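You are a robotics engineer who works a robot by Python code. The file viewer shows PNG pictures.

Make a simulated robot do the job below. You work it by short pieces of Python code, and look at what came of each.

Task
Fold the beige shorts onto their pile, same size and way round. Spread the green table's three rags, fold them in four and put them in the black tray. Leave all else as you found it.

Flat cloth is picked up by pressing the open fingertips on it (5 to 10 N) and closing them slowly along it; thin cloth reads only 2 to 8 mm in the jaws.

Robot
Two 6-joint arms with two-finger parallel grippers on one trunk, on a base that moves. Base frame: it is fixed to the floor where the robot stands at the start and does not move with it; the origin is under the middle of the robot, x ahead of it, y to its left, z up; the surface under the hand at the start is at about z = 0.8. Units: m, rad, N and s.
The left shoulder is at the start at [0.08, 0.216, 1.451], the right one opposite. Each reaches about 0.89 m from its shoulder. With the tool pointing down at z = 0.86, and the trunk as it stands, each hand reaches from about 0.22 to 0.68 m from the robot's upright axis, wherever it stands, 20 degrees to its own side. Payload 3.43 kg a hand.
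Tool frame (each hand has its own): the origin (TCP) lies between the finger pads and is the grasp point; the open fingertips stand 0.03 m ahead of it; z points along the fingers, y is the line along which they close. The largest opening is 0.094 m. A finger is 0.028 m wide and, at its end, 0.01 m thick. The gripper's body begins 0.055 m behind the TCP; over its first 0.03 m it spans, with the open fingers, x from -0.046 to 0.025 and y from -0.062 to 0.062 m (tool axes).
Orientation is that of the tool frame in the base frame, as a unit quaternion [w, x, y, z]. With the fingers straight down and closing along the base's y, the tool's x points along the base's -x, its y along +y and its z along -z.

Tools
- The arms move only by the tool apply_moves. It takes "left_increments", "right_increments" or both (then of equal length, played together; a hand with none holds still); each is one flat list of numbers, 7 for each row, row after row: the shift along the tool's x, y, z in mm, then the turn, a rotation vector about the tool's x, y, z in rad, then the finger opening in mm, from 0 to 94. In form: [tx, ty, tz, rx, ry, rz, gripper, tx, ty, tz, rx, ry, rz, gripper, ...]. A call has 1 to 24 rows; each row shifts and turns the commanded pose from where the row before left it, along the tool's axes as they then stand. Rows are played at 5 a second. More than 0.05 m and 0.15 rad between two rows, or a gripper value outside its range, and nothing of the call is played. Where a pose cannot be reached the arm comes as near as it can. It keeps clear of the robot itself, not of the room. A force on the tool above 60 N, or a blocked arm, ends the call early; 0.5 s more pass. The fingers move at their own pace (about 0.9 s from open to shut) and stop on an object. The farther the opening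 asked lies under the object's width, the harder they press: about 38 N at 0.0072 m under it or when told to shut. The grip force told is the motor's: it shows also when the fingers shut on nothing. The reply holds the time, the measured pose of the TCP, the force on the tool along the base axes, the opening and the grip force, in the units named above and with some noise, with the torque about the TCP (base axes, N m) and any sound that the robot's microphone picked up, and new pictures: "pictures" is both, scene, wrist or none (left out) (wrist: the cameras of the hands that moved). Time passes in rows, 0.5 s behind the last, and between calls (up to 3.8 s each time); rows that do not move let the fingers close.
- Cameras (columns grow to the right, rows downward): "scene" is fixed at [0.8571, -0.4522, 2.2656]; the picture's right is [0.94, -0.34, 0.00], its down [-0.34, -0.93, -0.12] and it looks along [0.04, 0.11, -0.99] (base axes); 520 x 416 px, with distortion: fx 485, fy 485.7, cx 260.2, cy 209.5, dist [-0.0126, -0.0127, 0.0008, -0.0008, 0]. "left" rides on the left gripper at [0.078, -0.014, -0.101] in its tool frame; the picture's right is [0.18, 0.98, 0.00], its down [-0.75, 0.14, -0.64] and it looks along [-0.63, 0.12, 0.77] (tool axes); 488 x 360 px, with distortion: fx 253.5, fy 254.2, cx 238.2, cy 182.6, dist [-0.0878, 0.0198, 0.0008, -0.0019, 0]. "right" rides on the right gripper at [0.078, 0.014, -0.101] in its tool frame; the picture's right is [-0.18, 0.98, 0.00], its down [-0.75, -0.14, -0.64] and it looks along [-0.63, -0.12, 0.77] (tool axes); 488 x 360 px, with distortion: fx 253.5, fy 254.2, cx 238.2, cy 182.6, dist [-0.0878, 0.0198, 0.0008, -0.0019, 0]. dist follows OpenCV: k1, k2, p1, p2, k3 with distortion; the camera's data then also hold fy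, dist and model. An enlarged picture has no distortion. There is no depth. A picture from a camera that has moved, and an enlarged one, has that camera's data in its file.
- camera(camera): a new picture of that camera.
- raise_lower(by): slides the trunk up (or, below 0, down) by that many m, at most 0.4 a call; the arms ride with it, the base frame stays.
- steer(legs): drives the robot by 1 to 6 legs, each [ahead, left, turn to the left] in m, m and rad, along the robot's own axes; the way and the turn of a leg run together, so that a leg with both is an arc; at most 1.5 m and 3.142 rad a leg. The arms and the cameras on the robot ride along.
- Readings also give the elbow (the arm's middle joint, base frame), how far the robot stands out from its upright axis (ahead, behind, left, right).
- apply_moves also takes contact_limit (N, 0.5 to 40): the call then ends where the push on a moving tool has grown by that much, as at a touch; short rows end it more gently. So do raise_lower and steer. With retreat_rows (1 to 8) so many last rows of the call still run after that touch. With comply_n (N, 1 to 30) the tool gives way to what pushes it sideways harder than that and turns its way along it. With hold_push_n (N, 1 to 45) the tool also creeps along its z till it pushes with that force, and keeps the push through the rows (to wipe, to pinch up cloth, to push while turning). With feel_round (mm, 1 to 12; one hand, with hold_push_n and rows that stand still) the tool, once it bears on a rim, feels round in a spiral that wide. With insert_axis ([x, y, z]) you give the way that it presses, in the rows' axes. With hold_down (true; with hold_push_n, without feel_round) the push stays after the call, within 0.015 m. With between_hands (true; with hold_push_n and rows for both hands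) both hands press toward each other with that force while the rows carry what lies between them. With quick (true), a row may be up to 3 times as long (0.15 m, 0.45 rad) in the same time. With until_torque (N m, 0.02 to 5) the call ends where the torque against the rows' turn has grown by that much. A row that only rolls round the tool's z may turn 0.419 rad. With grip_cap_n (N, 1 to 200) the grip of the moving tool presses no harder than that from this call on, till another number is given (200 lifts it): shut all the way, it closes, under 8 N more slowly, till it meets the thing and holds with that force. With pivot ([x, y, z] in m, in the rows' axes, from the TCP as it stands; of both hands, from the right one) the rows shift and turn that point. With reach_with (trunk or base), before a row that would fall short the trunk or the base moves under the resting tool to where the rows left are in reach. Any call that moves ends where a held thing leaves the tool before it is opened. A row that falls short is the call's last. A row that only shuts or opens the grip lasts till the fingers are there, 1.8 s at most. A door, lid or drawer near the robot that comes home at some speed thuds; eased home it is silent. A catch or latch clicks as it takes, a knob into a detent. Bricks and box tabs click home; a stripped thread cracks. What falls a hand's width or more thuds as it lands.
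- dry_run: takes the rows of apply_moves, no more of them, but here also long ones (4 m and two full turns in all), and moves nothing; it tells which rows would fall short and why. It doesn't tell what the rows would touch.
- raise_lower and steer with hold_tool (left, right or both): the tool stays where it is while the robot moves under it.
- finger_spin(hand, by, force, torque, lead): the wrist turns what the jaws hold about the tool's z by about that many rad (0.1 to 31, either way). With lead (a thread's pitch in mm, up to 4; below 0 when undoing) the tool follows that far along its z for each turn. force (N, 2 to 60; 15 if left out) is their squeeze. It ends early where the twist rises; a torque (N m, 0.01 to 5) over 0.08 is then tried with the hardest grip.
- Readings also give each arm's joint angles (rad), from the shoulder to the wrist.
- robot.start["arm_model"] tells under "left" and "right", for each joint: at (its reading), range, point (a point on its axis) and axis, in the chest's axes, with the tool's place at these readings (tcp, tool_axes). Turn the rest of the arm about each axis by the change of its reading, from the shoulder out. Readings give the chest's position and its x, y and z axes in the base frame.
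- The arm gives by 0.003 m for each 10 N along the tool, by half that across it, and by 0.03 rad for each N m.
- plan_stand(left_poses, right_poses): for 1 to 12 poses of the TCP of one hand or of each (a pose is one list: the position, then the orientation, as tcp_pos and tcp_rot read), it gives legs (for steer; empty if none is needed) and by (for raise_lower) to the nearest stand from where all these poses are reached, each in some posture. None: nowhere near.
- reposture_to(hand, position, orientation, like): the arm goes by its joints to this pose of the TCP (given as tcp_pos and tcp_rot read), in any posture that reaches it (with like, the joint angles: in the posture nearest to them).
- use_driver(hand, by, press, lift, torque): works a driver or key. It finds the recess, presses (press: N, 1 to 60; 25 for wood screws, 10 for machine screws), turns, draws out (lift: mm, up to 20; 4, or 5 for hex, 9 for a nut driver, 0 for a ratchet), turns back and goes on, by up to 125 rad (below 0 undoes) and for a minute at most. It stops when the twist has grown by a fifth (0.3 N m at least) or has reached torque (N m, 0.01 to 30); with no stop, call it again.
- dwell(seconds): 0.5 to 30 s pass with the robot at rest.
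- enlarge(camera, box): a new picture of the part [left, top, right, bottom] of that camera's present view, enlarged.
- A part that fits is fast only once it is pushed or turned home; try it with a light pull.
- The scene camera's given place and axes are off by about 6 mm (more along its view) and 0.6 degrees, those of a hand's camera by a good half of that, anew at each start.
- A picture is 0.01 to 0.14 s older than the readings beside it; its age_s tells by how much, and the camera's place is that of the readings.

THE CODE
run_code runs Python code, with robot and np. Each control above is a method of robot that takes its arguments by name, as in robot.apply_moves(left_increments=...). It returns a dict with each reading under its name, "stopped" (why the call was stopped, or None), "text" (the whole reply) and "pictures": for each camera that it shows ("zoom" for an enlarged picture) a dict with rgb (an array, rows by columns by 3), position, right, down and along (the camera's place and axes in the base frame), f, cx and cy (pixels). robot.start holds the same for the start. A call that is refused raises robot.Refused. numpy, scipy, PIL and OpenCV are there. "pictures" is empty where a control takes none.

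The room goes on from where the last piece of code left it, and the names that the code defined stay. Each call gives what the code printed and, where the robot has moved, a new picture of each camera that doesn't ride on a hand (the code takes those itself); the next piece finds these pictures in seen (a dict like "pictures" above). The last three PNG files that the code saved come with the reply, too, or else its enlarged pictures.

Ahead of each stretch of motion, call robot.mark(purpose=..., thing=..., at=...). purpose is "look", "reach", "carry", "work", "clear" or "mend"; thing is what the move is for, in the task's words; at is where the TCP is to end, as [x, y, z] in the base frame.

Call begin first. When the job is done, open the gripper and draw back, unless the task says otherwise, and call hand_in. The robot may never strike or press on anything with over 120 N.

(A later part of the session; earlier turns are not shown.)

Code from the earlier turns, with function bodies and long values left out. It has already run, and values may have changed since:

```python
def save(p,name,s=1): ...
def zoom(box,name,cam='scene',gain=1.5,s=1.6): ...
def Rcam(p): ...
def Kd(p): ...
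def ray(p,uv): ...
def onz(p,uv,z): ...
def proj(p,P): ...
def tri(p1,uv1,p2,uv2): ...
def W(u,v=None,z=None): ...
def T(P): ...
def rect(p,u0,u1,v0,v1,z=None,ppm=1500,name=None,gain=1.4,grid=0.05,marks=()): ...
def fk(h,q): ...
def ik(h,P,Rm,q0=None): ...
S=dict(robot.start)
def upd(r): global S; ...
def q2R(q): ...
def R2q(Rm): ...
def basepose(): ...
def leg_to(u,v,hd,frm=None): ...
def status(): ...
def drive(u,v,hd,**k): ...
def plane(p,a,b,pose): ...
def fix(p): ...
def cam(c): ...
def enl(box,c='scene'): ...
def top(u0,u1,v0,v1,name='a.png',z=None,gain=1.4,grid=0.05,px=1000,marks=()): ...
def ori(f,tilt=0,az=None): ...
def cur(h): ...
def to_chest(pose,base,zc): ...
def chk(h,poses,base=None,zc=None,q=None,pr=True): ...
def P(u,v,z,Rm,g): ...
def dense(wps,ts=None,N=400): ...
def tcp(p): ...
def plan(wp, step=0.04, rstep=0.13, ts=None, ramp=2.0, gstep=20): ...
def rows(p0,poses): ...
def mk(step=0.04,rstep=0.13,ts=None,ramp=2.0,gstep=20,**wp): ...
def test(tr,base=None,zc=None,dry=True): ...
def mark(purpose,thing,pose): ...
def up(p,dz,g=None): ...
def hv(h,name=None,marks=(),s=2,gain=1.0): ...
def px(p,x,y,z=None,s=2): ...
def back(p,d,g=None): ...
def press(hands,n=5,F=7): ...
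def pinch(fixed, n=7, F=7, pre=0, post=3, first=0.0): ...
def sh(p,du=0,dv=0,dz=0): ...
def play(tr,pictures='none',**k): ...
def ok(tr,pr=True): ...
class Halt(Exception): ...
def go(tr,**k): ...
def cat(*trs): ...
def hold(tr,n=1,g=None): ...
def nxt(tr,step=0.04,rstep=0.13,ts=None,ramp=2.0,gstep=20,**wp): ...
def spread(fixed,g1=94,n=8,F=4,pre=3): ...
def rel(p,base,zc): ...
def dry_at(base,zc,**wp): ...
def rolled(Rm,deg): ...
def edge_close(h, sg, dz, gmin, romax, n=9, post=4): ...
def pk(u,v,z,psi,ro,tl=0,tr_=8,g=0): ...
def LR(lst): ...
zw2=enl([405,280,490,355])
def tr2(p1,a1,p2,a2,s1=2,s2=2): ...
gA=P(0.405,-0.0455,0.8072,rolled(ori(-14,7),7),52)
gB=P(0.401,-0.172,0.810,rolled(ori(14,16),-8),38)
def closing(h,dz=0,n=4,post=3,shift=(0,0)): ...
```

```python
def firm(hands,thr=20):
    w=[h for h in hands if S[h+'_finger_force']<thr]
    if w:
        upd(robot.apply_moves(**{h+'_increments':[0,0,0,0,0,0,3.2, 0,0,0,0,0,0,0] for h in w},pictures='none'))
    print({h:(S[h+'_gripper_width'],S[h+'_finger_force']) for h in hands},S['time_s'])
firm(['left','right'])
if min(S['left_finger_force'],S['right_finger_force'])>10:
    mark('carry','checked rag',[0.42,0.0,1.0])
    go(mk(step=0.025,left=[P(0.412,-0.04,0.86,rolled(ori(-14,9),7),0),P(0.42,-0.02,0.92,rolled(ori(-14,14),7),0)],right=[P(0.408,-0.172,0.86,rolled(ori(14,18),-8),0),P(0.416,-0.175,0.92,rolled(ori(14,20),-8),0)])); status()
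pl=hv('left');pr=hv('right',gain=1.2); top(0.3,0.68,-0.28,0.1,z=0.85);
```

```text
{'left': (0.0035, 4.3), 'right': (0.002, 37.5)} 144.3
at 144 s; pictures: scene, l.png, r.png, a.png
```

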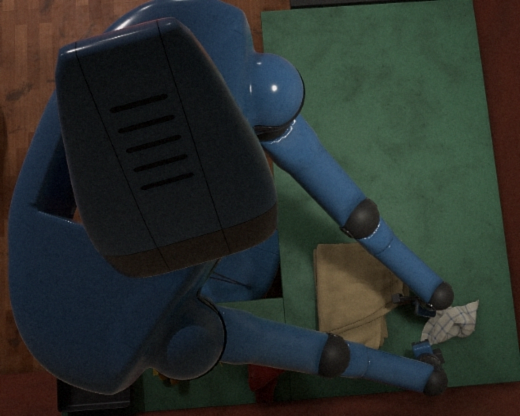

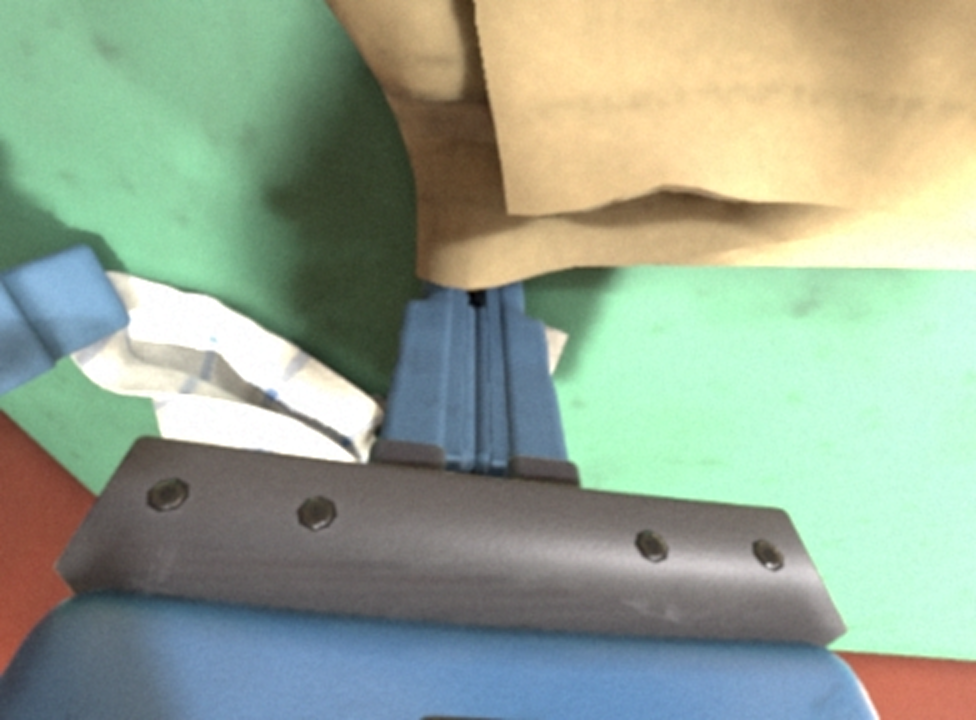

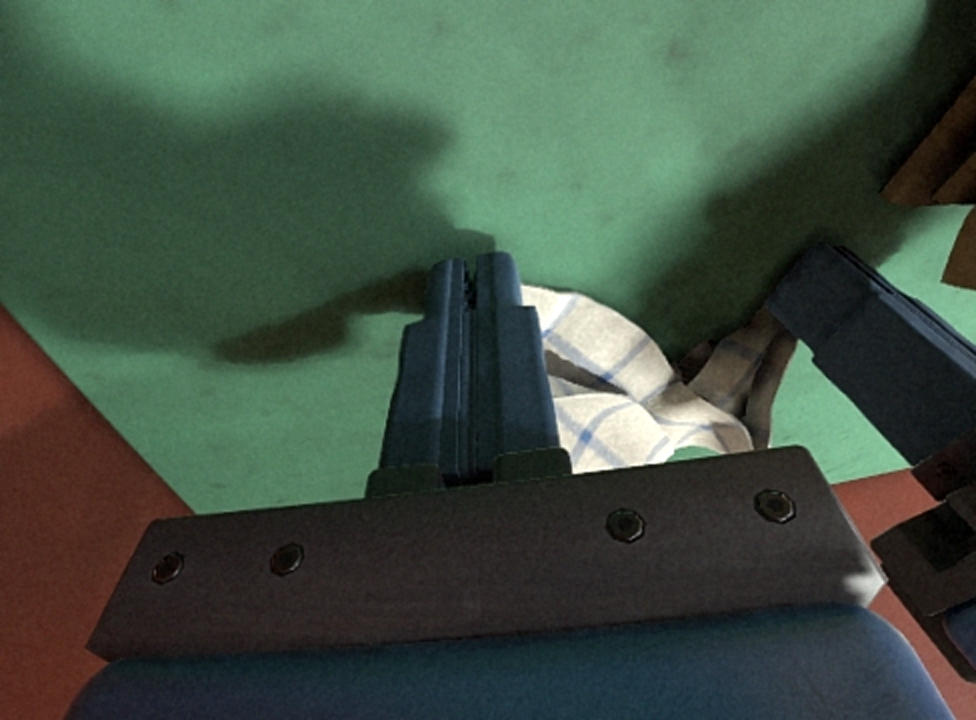

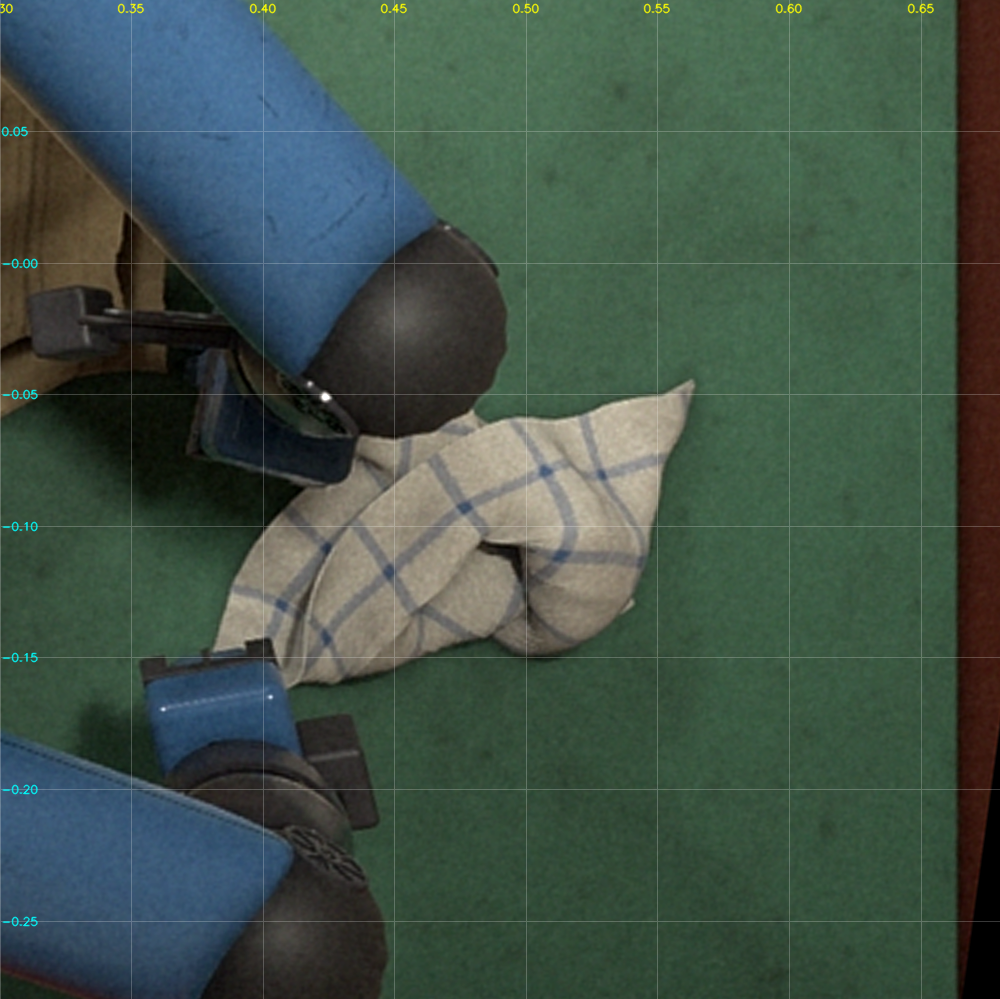

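```python
upd(robot.apply_moves(left_increments=[0,0,0,0,0,0,7, 0,0,0,0,0,0,0, 0,0,0,0,0,0,0],pictures='none')); status()
if min(S['left_finger_force'],S['right_finger_force'])>10:
    mark('carry','checked rag',[0.42,0.0,1.0])
    go(mk(step=0.025,left=[P(0.412,-0.04,0.86,rolled(ori(-14,9),7),0),P(0.42,-0.02,0.92,rolled(ori(-14,14),7),0)],right=[P(0.408,-0.172,0.86,rolled(ori(14,18),-8),0),P(0.416,-0.175,0.92,rolled(ori(14,20),-8),0)])); status()
pl=hv('left');pr=hv('right',gain=1.2); top(0.3,0.68,-0.28,0.1,z=0.85);
```

```text
t 145.5 stopped None base [ -0.194   0.22  -21.32 ] chest z 1.3803
left tcp [ 0.4026 -0.0407  0.8334] z [ 0.09 -0.15 -0.99] y [ 0.25  0.96 -0.12] F [0.2 1.4 0.6] w 0.0026 gf 37.7 q [-0.38  0.82  0.    0.47  0.05 -1.13  0.49] elb [0.17 0.19 1.16]
right tcp [ 0.3934 -0.1773  0.8379] z [ 0.23  0.2  -0.95] y [-0.27  0.95  0.14] F [1.1 0.2 1.5] w 0.002 gf 37.8 q [-0.01  0.83  0.    0.43  0.3  -1.14 -0.74] elb [ 0.07 -0.11  1.16]
t 147.4 stopped None base [ -0.194   0.22  -21.32 ] chest z 1.3803
left tcp [ 0.4132 -0.0144  0.9481] z [ 0.2  -0.18 -0.96] y [ 0.27  0.96 -0.12] F [-0.7  1.4 -1.1] w 0.0026 gf 38.1 q [-0.35  0.6   0.    1.22 -0.   -1.55  0.47] elb [0.14 0.23 1.1 ]
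right tcp [ 0.4063 -0.1808  0.9481] z [ 0.29  0.21 -0.93] y [-0.28  0.95  0.13] F [-0.2  0.6 -1.9] w 0.002 gf 37.7 q [-0.    0.72  0.    1.    0.31 -1.51 -0.63] elb [ 0.05 -0.11  1.13]
at 148 s; pictures: scene, l.png, r.png, a.png
```

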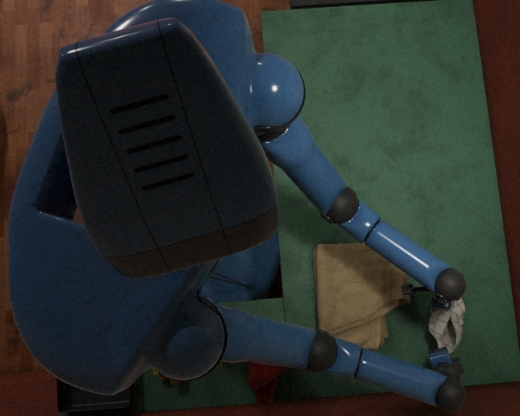

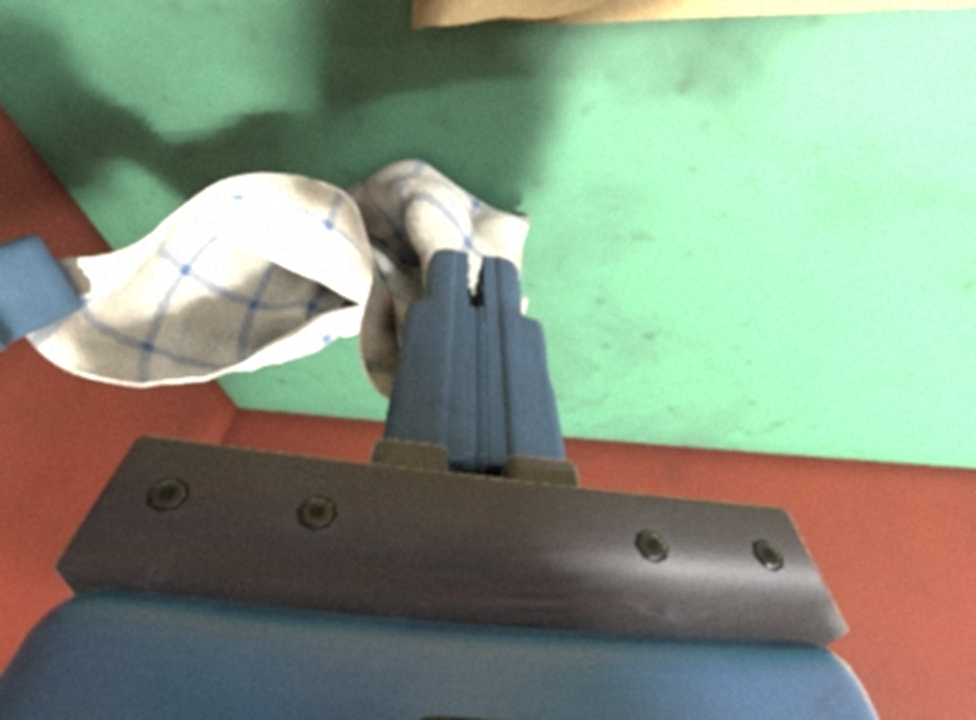

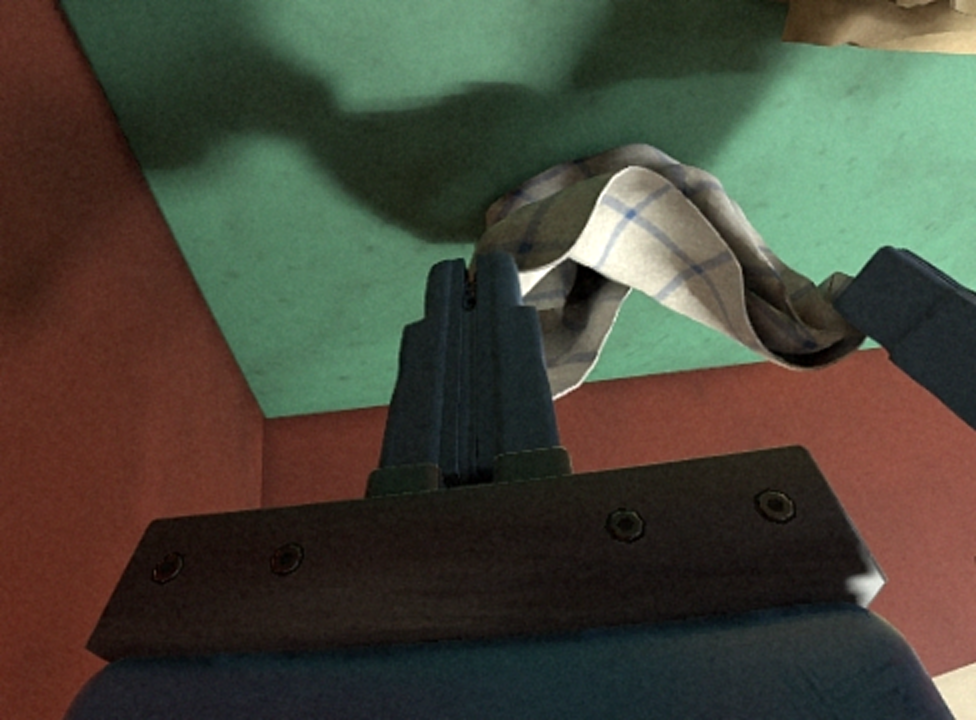

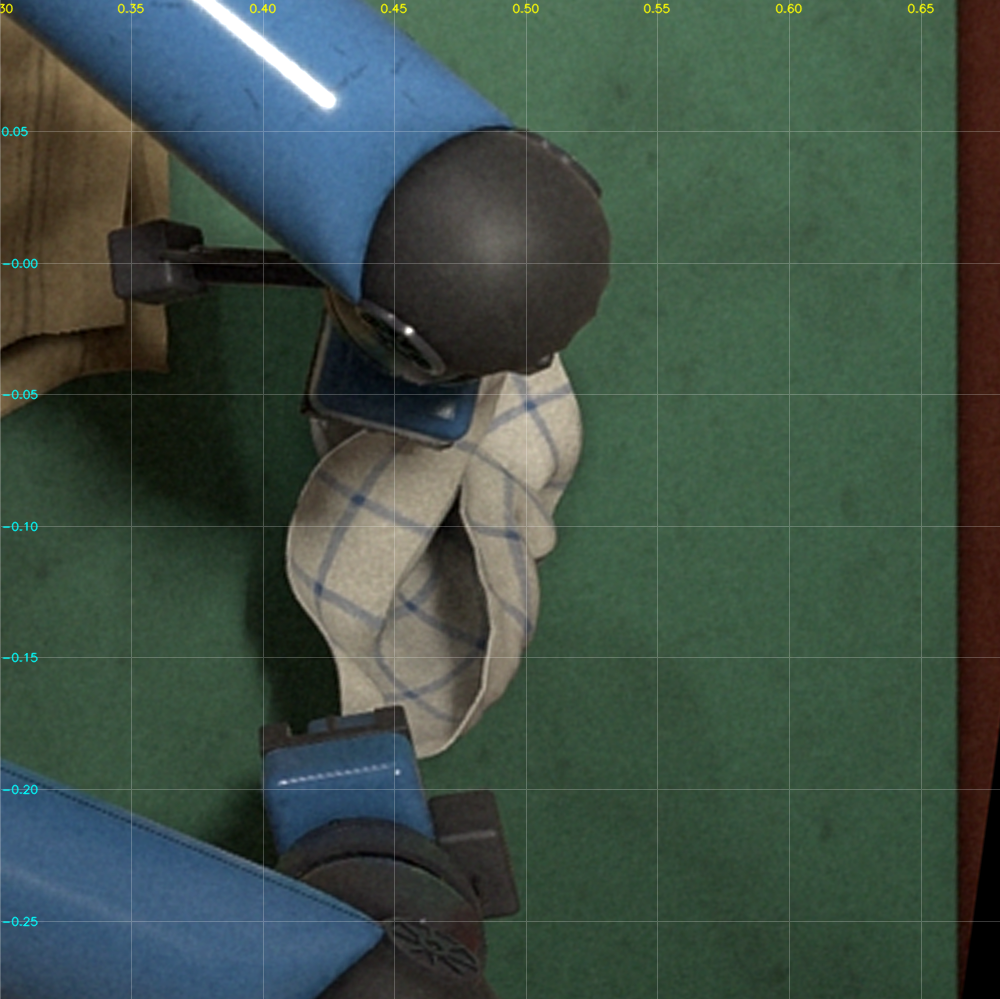

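```python
BW=(-0.27,0.50,0)
r=upd(robot.raise_lower(by=0.12)); zc=S['chest position'][2]
hL=P(0.44,0.618,1.15,ori(-35,28,-5),0); hR=P(0.44,0.382,1.15,ori(35,28,5),0)
t1=mk(step=0.03,left=[rel(hL,BW,zc)],right=[rel(hR,BW,zc)]); test(t1)
go(t1); status()
pl=hv('left');pr=hv('right',gain=1.2); top(0.3,0.68,-0.28,0.15,z=1.0);
```

```text
left 8 rows; ik err 0.0000 margin 0.37 dq 0.14 elbow z 1.22 bad [] q [-0.17  0.61  1.51 -0.04 -1.63 -0.45]
right 8 rows; ik err 0.0000 margin 0.37 dq 0.10 elbow z 1.22 bad [] q [-0.17  0.61  1.51 -0.04 -1.63 -0.46]
every row is in reach
t 152.1 stopped None base [ -0.194   0.22  -21.32 ] chest z 1.4993
left tcp [0.4976 0.0783 1.1767] z [ 0.42 -0.21 -0.88] y [0.78 0.59 0.23] F [-0.   1.6  0.7] w 0.0026 gf 38.2 q [-0.16  0.6   0.    1.52 -0.04 -1.64 -0.45] elb [0.16 0.27 1.22]
right tcp [ 0.4105 -0.1446  1.1775] z [ 0.46 -0.13 -0.88] y [-0.18  0.96 -0.23] F [ 0.5 -0.3  1. ] w 0.002 gf 38.1 q [-0.17  0.61  0.    1.52 -0.03 -1.63 -0.46] elb [ 0.03 -0.06  1.22]
at 153 s; pictures: scene, l.png, r.png, a.png
```

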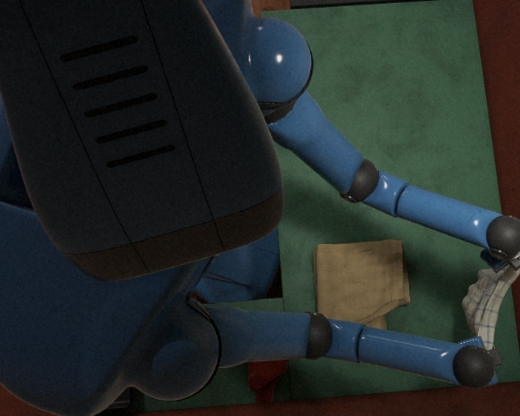

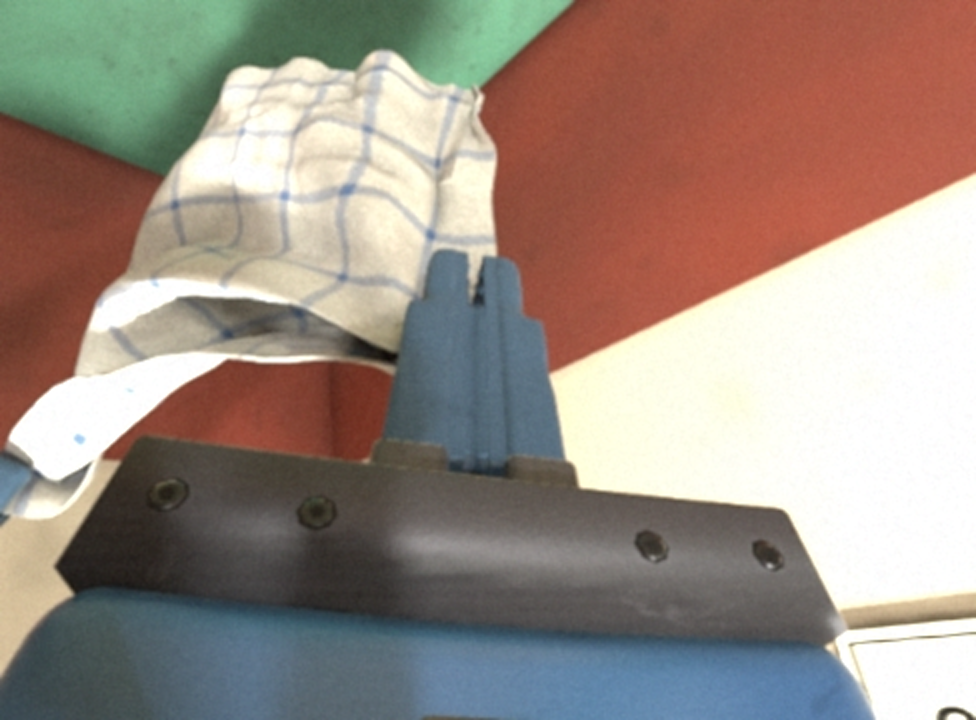

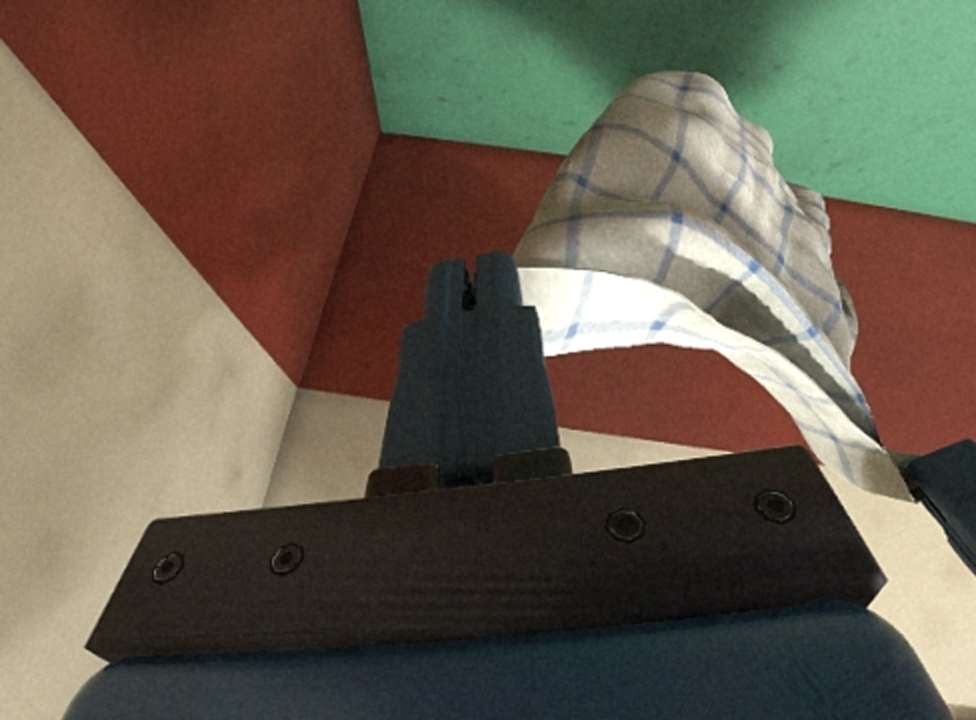

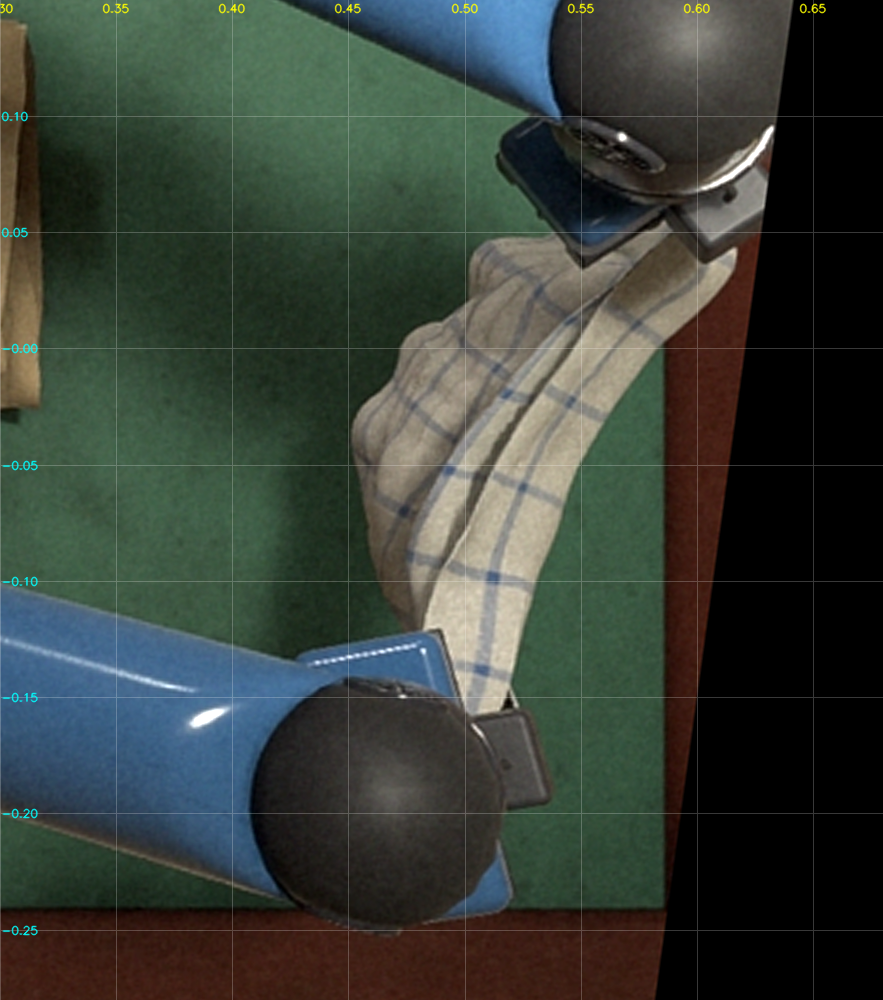

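```python
mark('carry','checked rag',hL)
r=drive(*BW); print(r['stopped']); status()
pl=hv('left');pr=hv('right',gain=1.2); zs=top(0.25,0.68,0.25,0.78,z=1.12);
```

```text
None
t 155.9 stopped None base [-0.265  0.503 -1.152] chest z 1.4993
left tcp [0.4298 0.6151 1.1773] z [ 0.47 -0.05 -0.88] y [0.52 0.82 0.24] F [-1.1  1.6 -0.4] w 0.0026 gf 38.3 q [-0.16  0.6   0.    1.53 -0.04 -1.64 -0.45] elb [0.05 0.67 1.22]
right tcp [0.4282 0.3756 1.1777] z [ 0.47  0.04 -0.88] y [-0.51  0.83 -0.24] F [-0.2 -0.4 -0.4] w 0.002 gf 38.3 q [-0.17  0.61  0.    1.52 -0.03 -1.63 -0.46] elb [0.04 0.32 1.22]
at 157 s; pictures: scene, l.png, r.png, a.png
```

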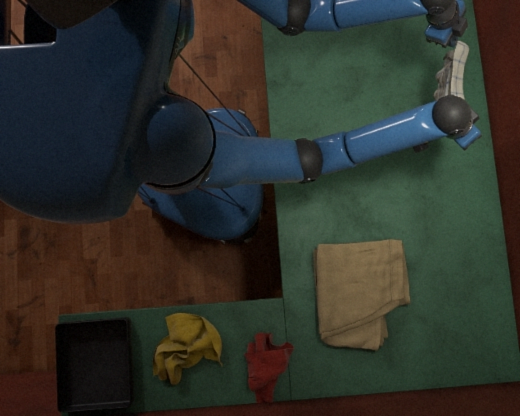

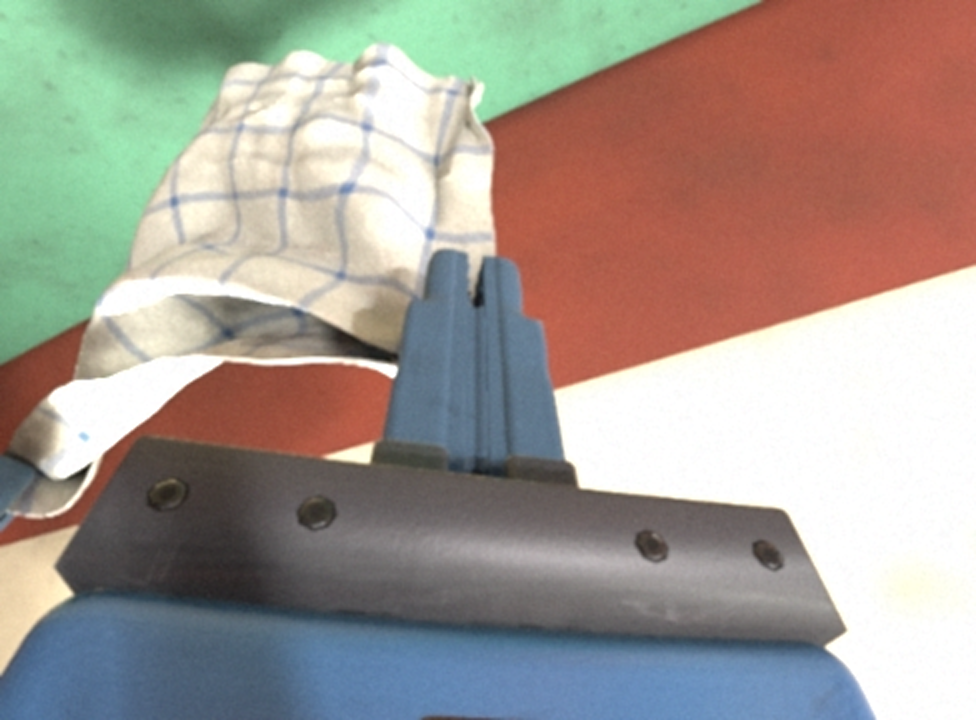

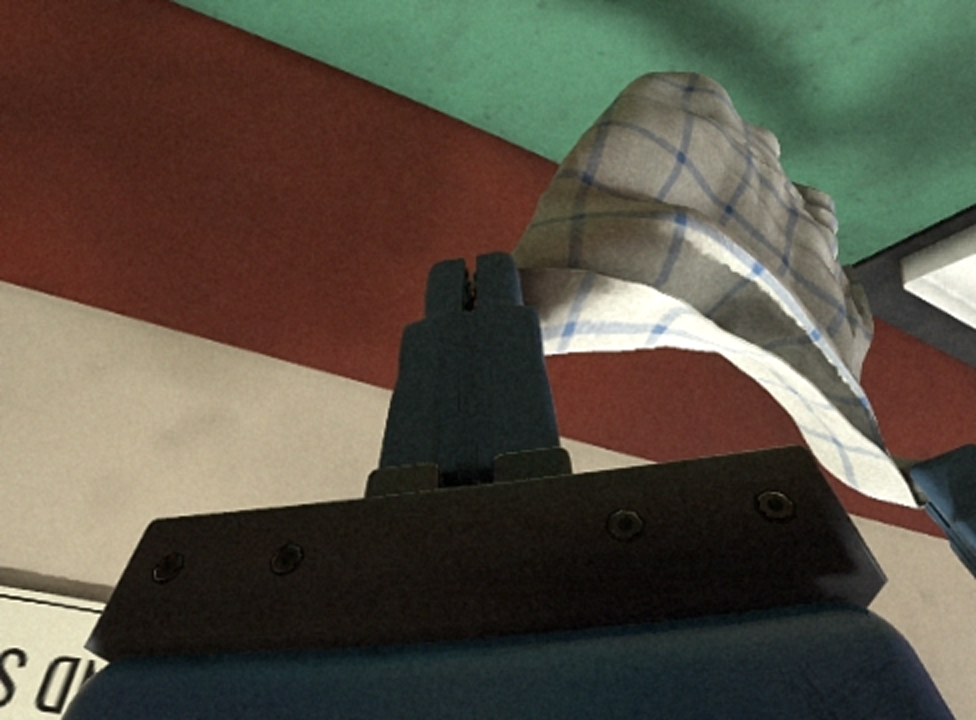

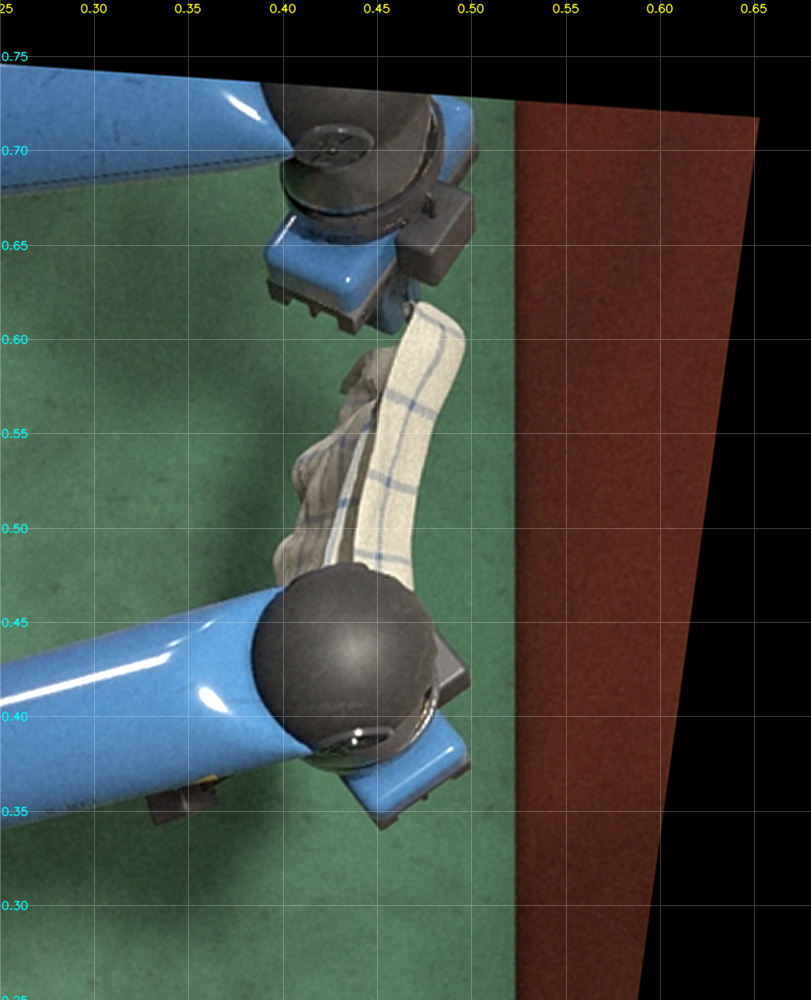

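```python
t1=mk(step=0.006,left=[P(0.44,0.633,1.145,ori(-45,22,-5),0)],right=[P(0.44,0.362,1.145,ori(45,22,5),0)])
r=go(t1,contact_limit=6); status()
pl=hv('left');pr=hv('right',gain=1.2); zs=top(0.25,0.68,0.25,0.78,z=1.12);
```

```text
>> ["stopped in row 5 (left hand): the force on the tool changed by as much as was asked; the commanded pose now lies on the row's line, as far along as the tool got"]
STOPPED stopped in row 5 (left hand): the force on the tool changed by as much as was asked; the commanded pose now lies on the row's line, as far along as the tool got
t 159.6 stopped stopped in row 5 (left hand): the force on the tool changed by as much as was asked; the commanded pose now lies on the row's line, as far along as the tool got base [-0.265  0.503 -1.152] chest z 1.4993
left tcp [0.429  0.6258 1.1731] z [ 0.38 -0.04 -0.92] y [0.65 0.72 0.24] F [-1.7 -2.1 -1.4] w 0.0026 gf 37.8 q [-0.13  0.64  0.    1.47 -0.02 -1.71 -0.62] elb [0.06 0.68 1.23]
right tcp [0.4288 0.3645 1.1744] z [ 0.39  0.05 -0.92] y [-0.65  0.72 -0.23] F [-0.1  3.5 -0.4] w 0.002 gf 38.4 q [-0.15  0.66  0.    1.44 -0.   -1.7  -0.64] elb [0.06 0.32 1.24]
at 161 s; pictures: scene, l.png, r.png, a.png
```

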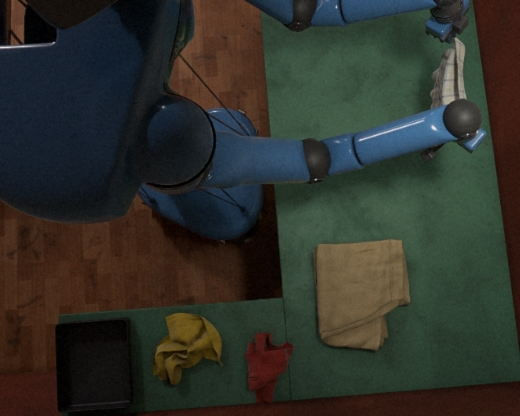

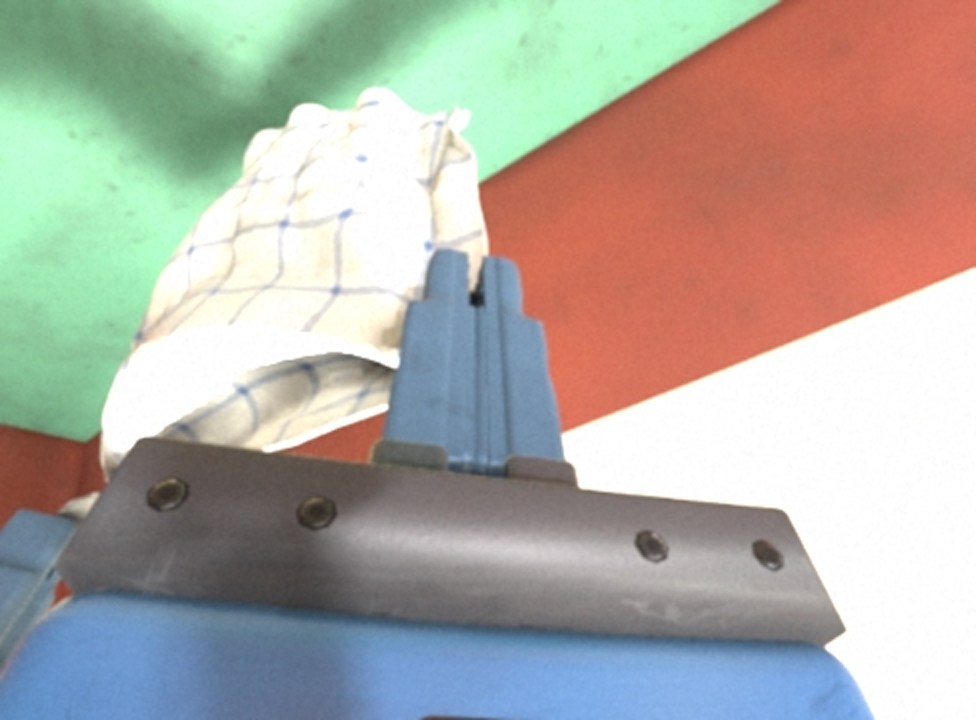

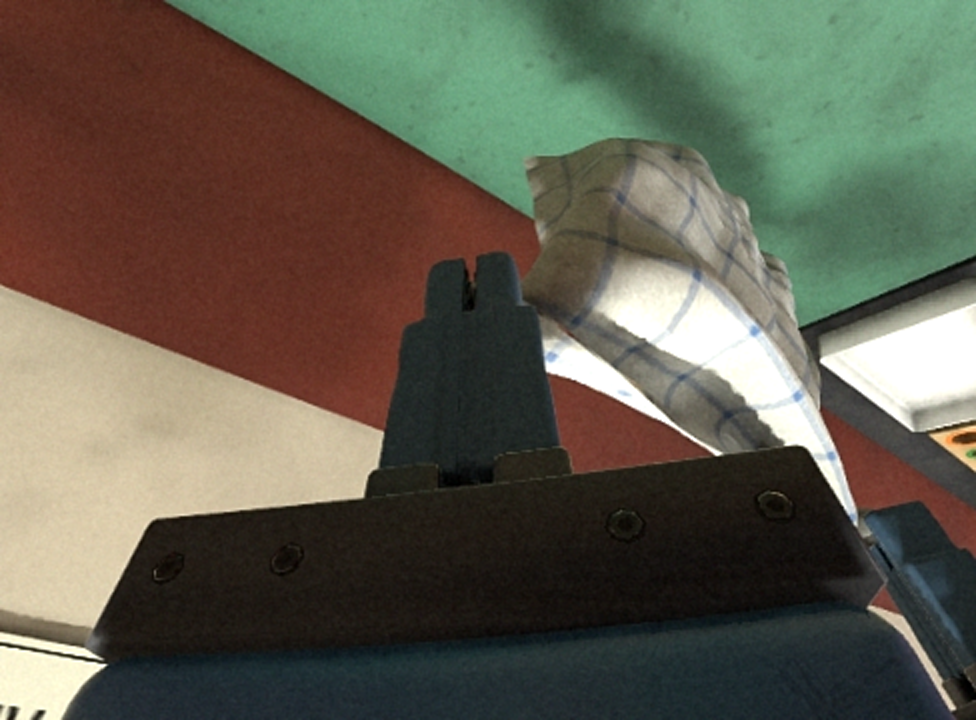

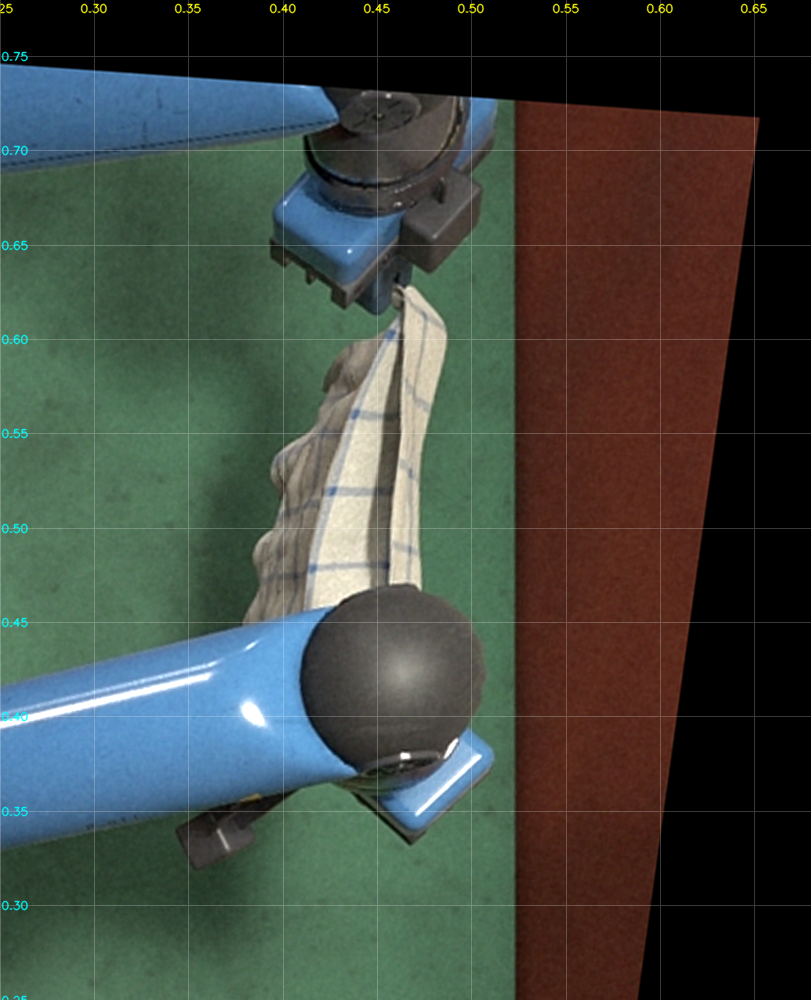

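```python
def two(u,vc,z,d,f,tilt,g=0,az=5): return (P(u,vc+d/2,z,ori(-f,tilt,-az),g),P(u,vc-d/2,z,ori(f,tilt,az),g))
print(cur('left')[0],cur('right')[0])
vc=0.495; d=0.256
mark('work','checked rag',[0.11,0.62,0.84])
t1=mk(step=0.028,**LR([two(0.465,vc,1.095,d,45,22),two(0.43,vc,1.05,d,45,22),two(0.33,vc,0.97,d,45,24),two(0.22,vc,0.885,d,45,28),two(0.155,vc,0.835,d,45,32),two(0.125,vc,0.816,d,45,35)]))
print(len(t1['left'])); go(t1); status()
pl=hv('left');pr=hv('right',gain=1.2); zs=top(0.0,0.55,0.25,0.75);
```

```text
[0.44048547 0.62463292 1.14542754] [0.44038764 0.36593025 1.14676622]
20
t 165.7 stopped None base [-0.265  0.503 -1.152] chest z 1.4993
left tcp [0.1086 0.6255 0.8413] z [ 0.57 -0.05 -0.82] y [0.59 0.71 0.37] F [-0.  -2.9 -0.2] w 0.0026 gf 38.3 q [-0.42 -0.37  0.    1.61 -0.32 -0.69 -0.16] elb [-0.27  0.76  1.15]
right tcp [0.1071 0.3639 0.8409] z [ 0.57  0.05 -0.82] y [-0.59  0.72 -0.37] F [0.7 4.4 0.4] w 0.002 gf 37.9 q [-0.39 -0.37  0.    1.6  -0.27 -0.67 -0.24] elb [-0.28  0.25  1.15]
at 166 s; pictures: scene, l.png, r.png, a.png
```

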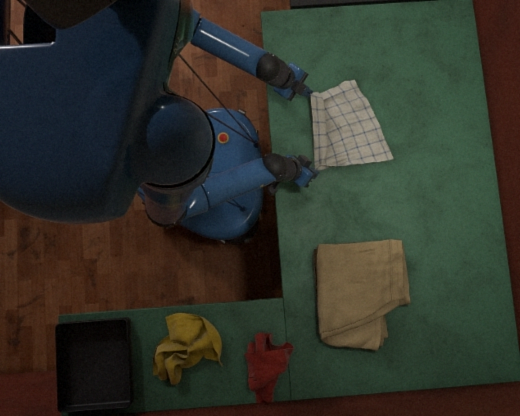

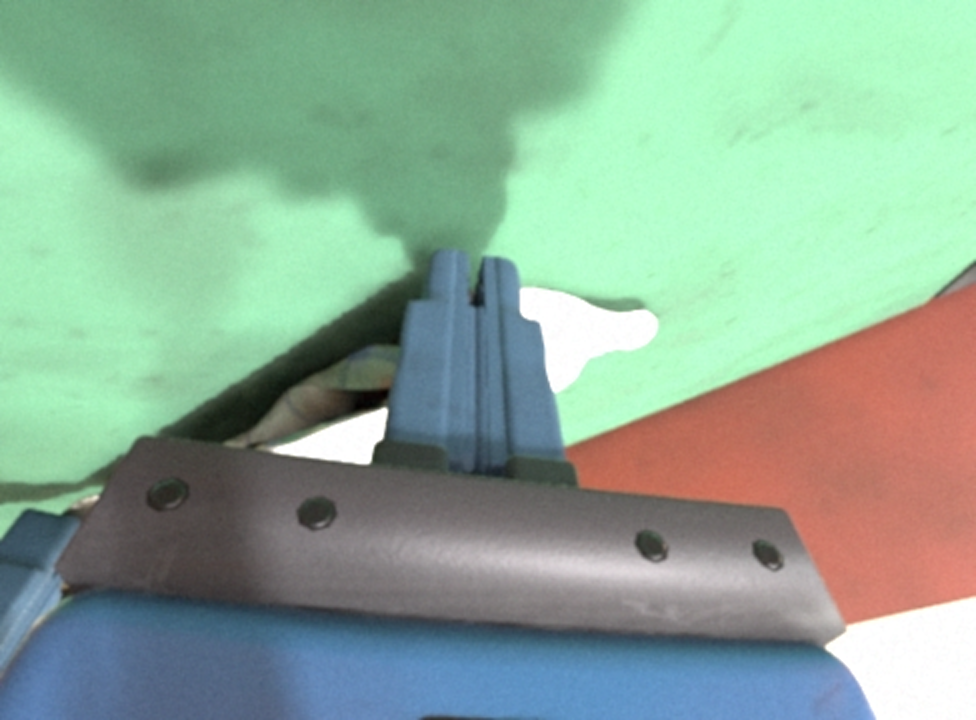

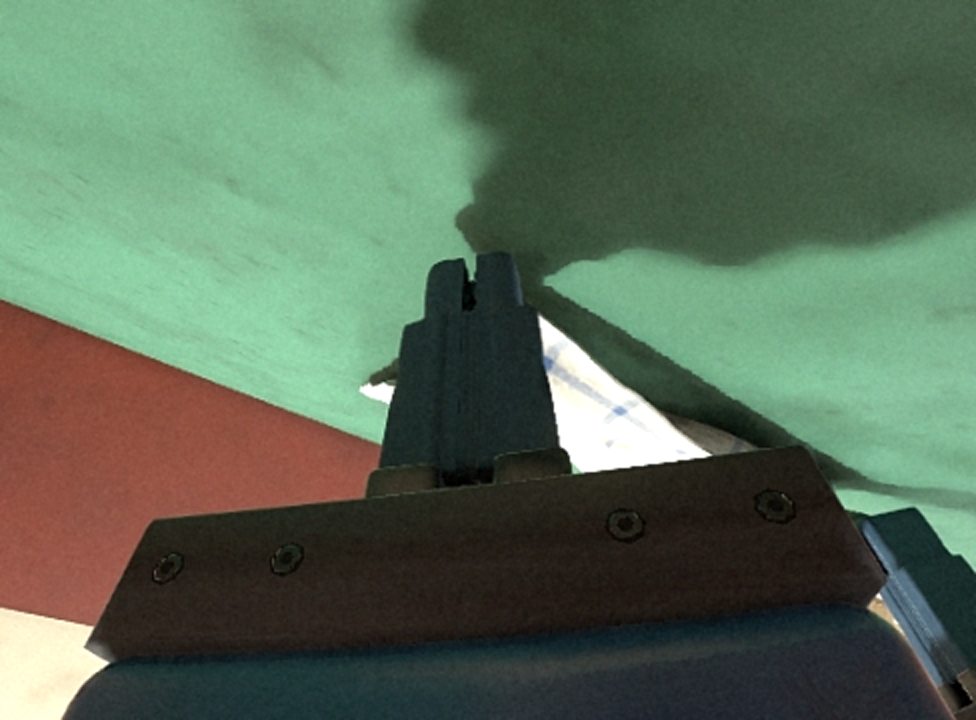

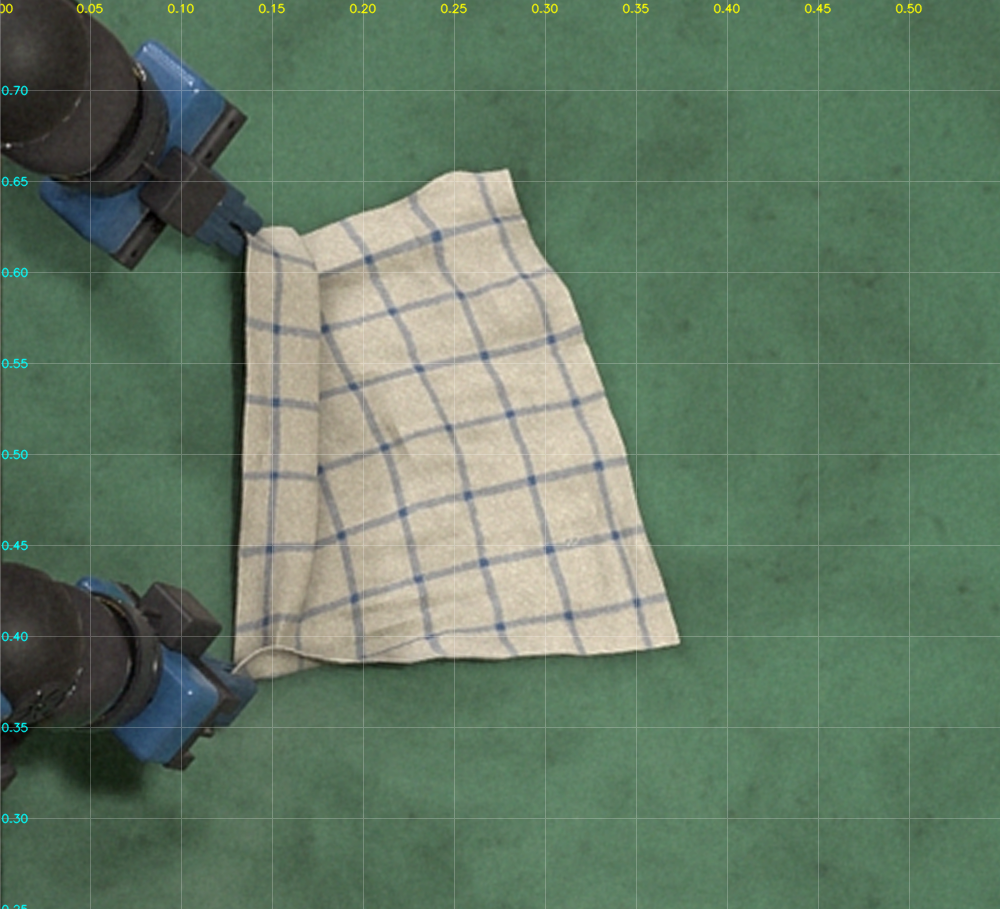

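```python
mark('mend','checked rag',[0.09,0.64,0.87])
c=cur('left')
t1=mk(ramp=1,gstep=20,left=[(c[0]+[0,0,0.004],c[1],40.)])
t2=nxt(t1,step=0.025,left=[P(0.105,0.64,0.83,ori(-45,25,-5),40),P(0.10,0.645,0.865,ori(-45,8,-5),40)])
go(cat(t1,t2)); status()
pl=hv('left');zs=top(0.05,0.40,0.35,0.70,grid=0.02); 
a=enl([150,60,350,210],'left'); save(a,'r.png',2)
```

```text
t 168.4 stopped None base [-0.265  0.503 -1.152] chest z 1.4993
left tcp [0.0968 0.6473 0.8947] z [ 0.14 -0.01 -0.99] y [0.7  0.71 0.1 ] F [ 0.1  0.3 -0.8] w 0.0397 gf 0.1 q [-0.24 -0.26  0.    1.82 -0.03 -1.41 -0.52] elb [-0.24  0.73  1.14]
right tcp [0.1073 0.3632 0.8405] z [ 0.57  0.04 -0.82] y [-0.59  0.72 -0.38] F [ 0.6  0.4 -0.5] w 0.002 gf 37.9 q [-0.39 -0.36  0.    1.6  -0.28 -0.67 -0.24] elb [-0.28  0.25  1.15]
at 168 s; pictures: scene, l.png, a.png, r.png
```

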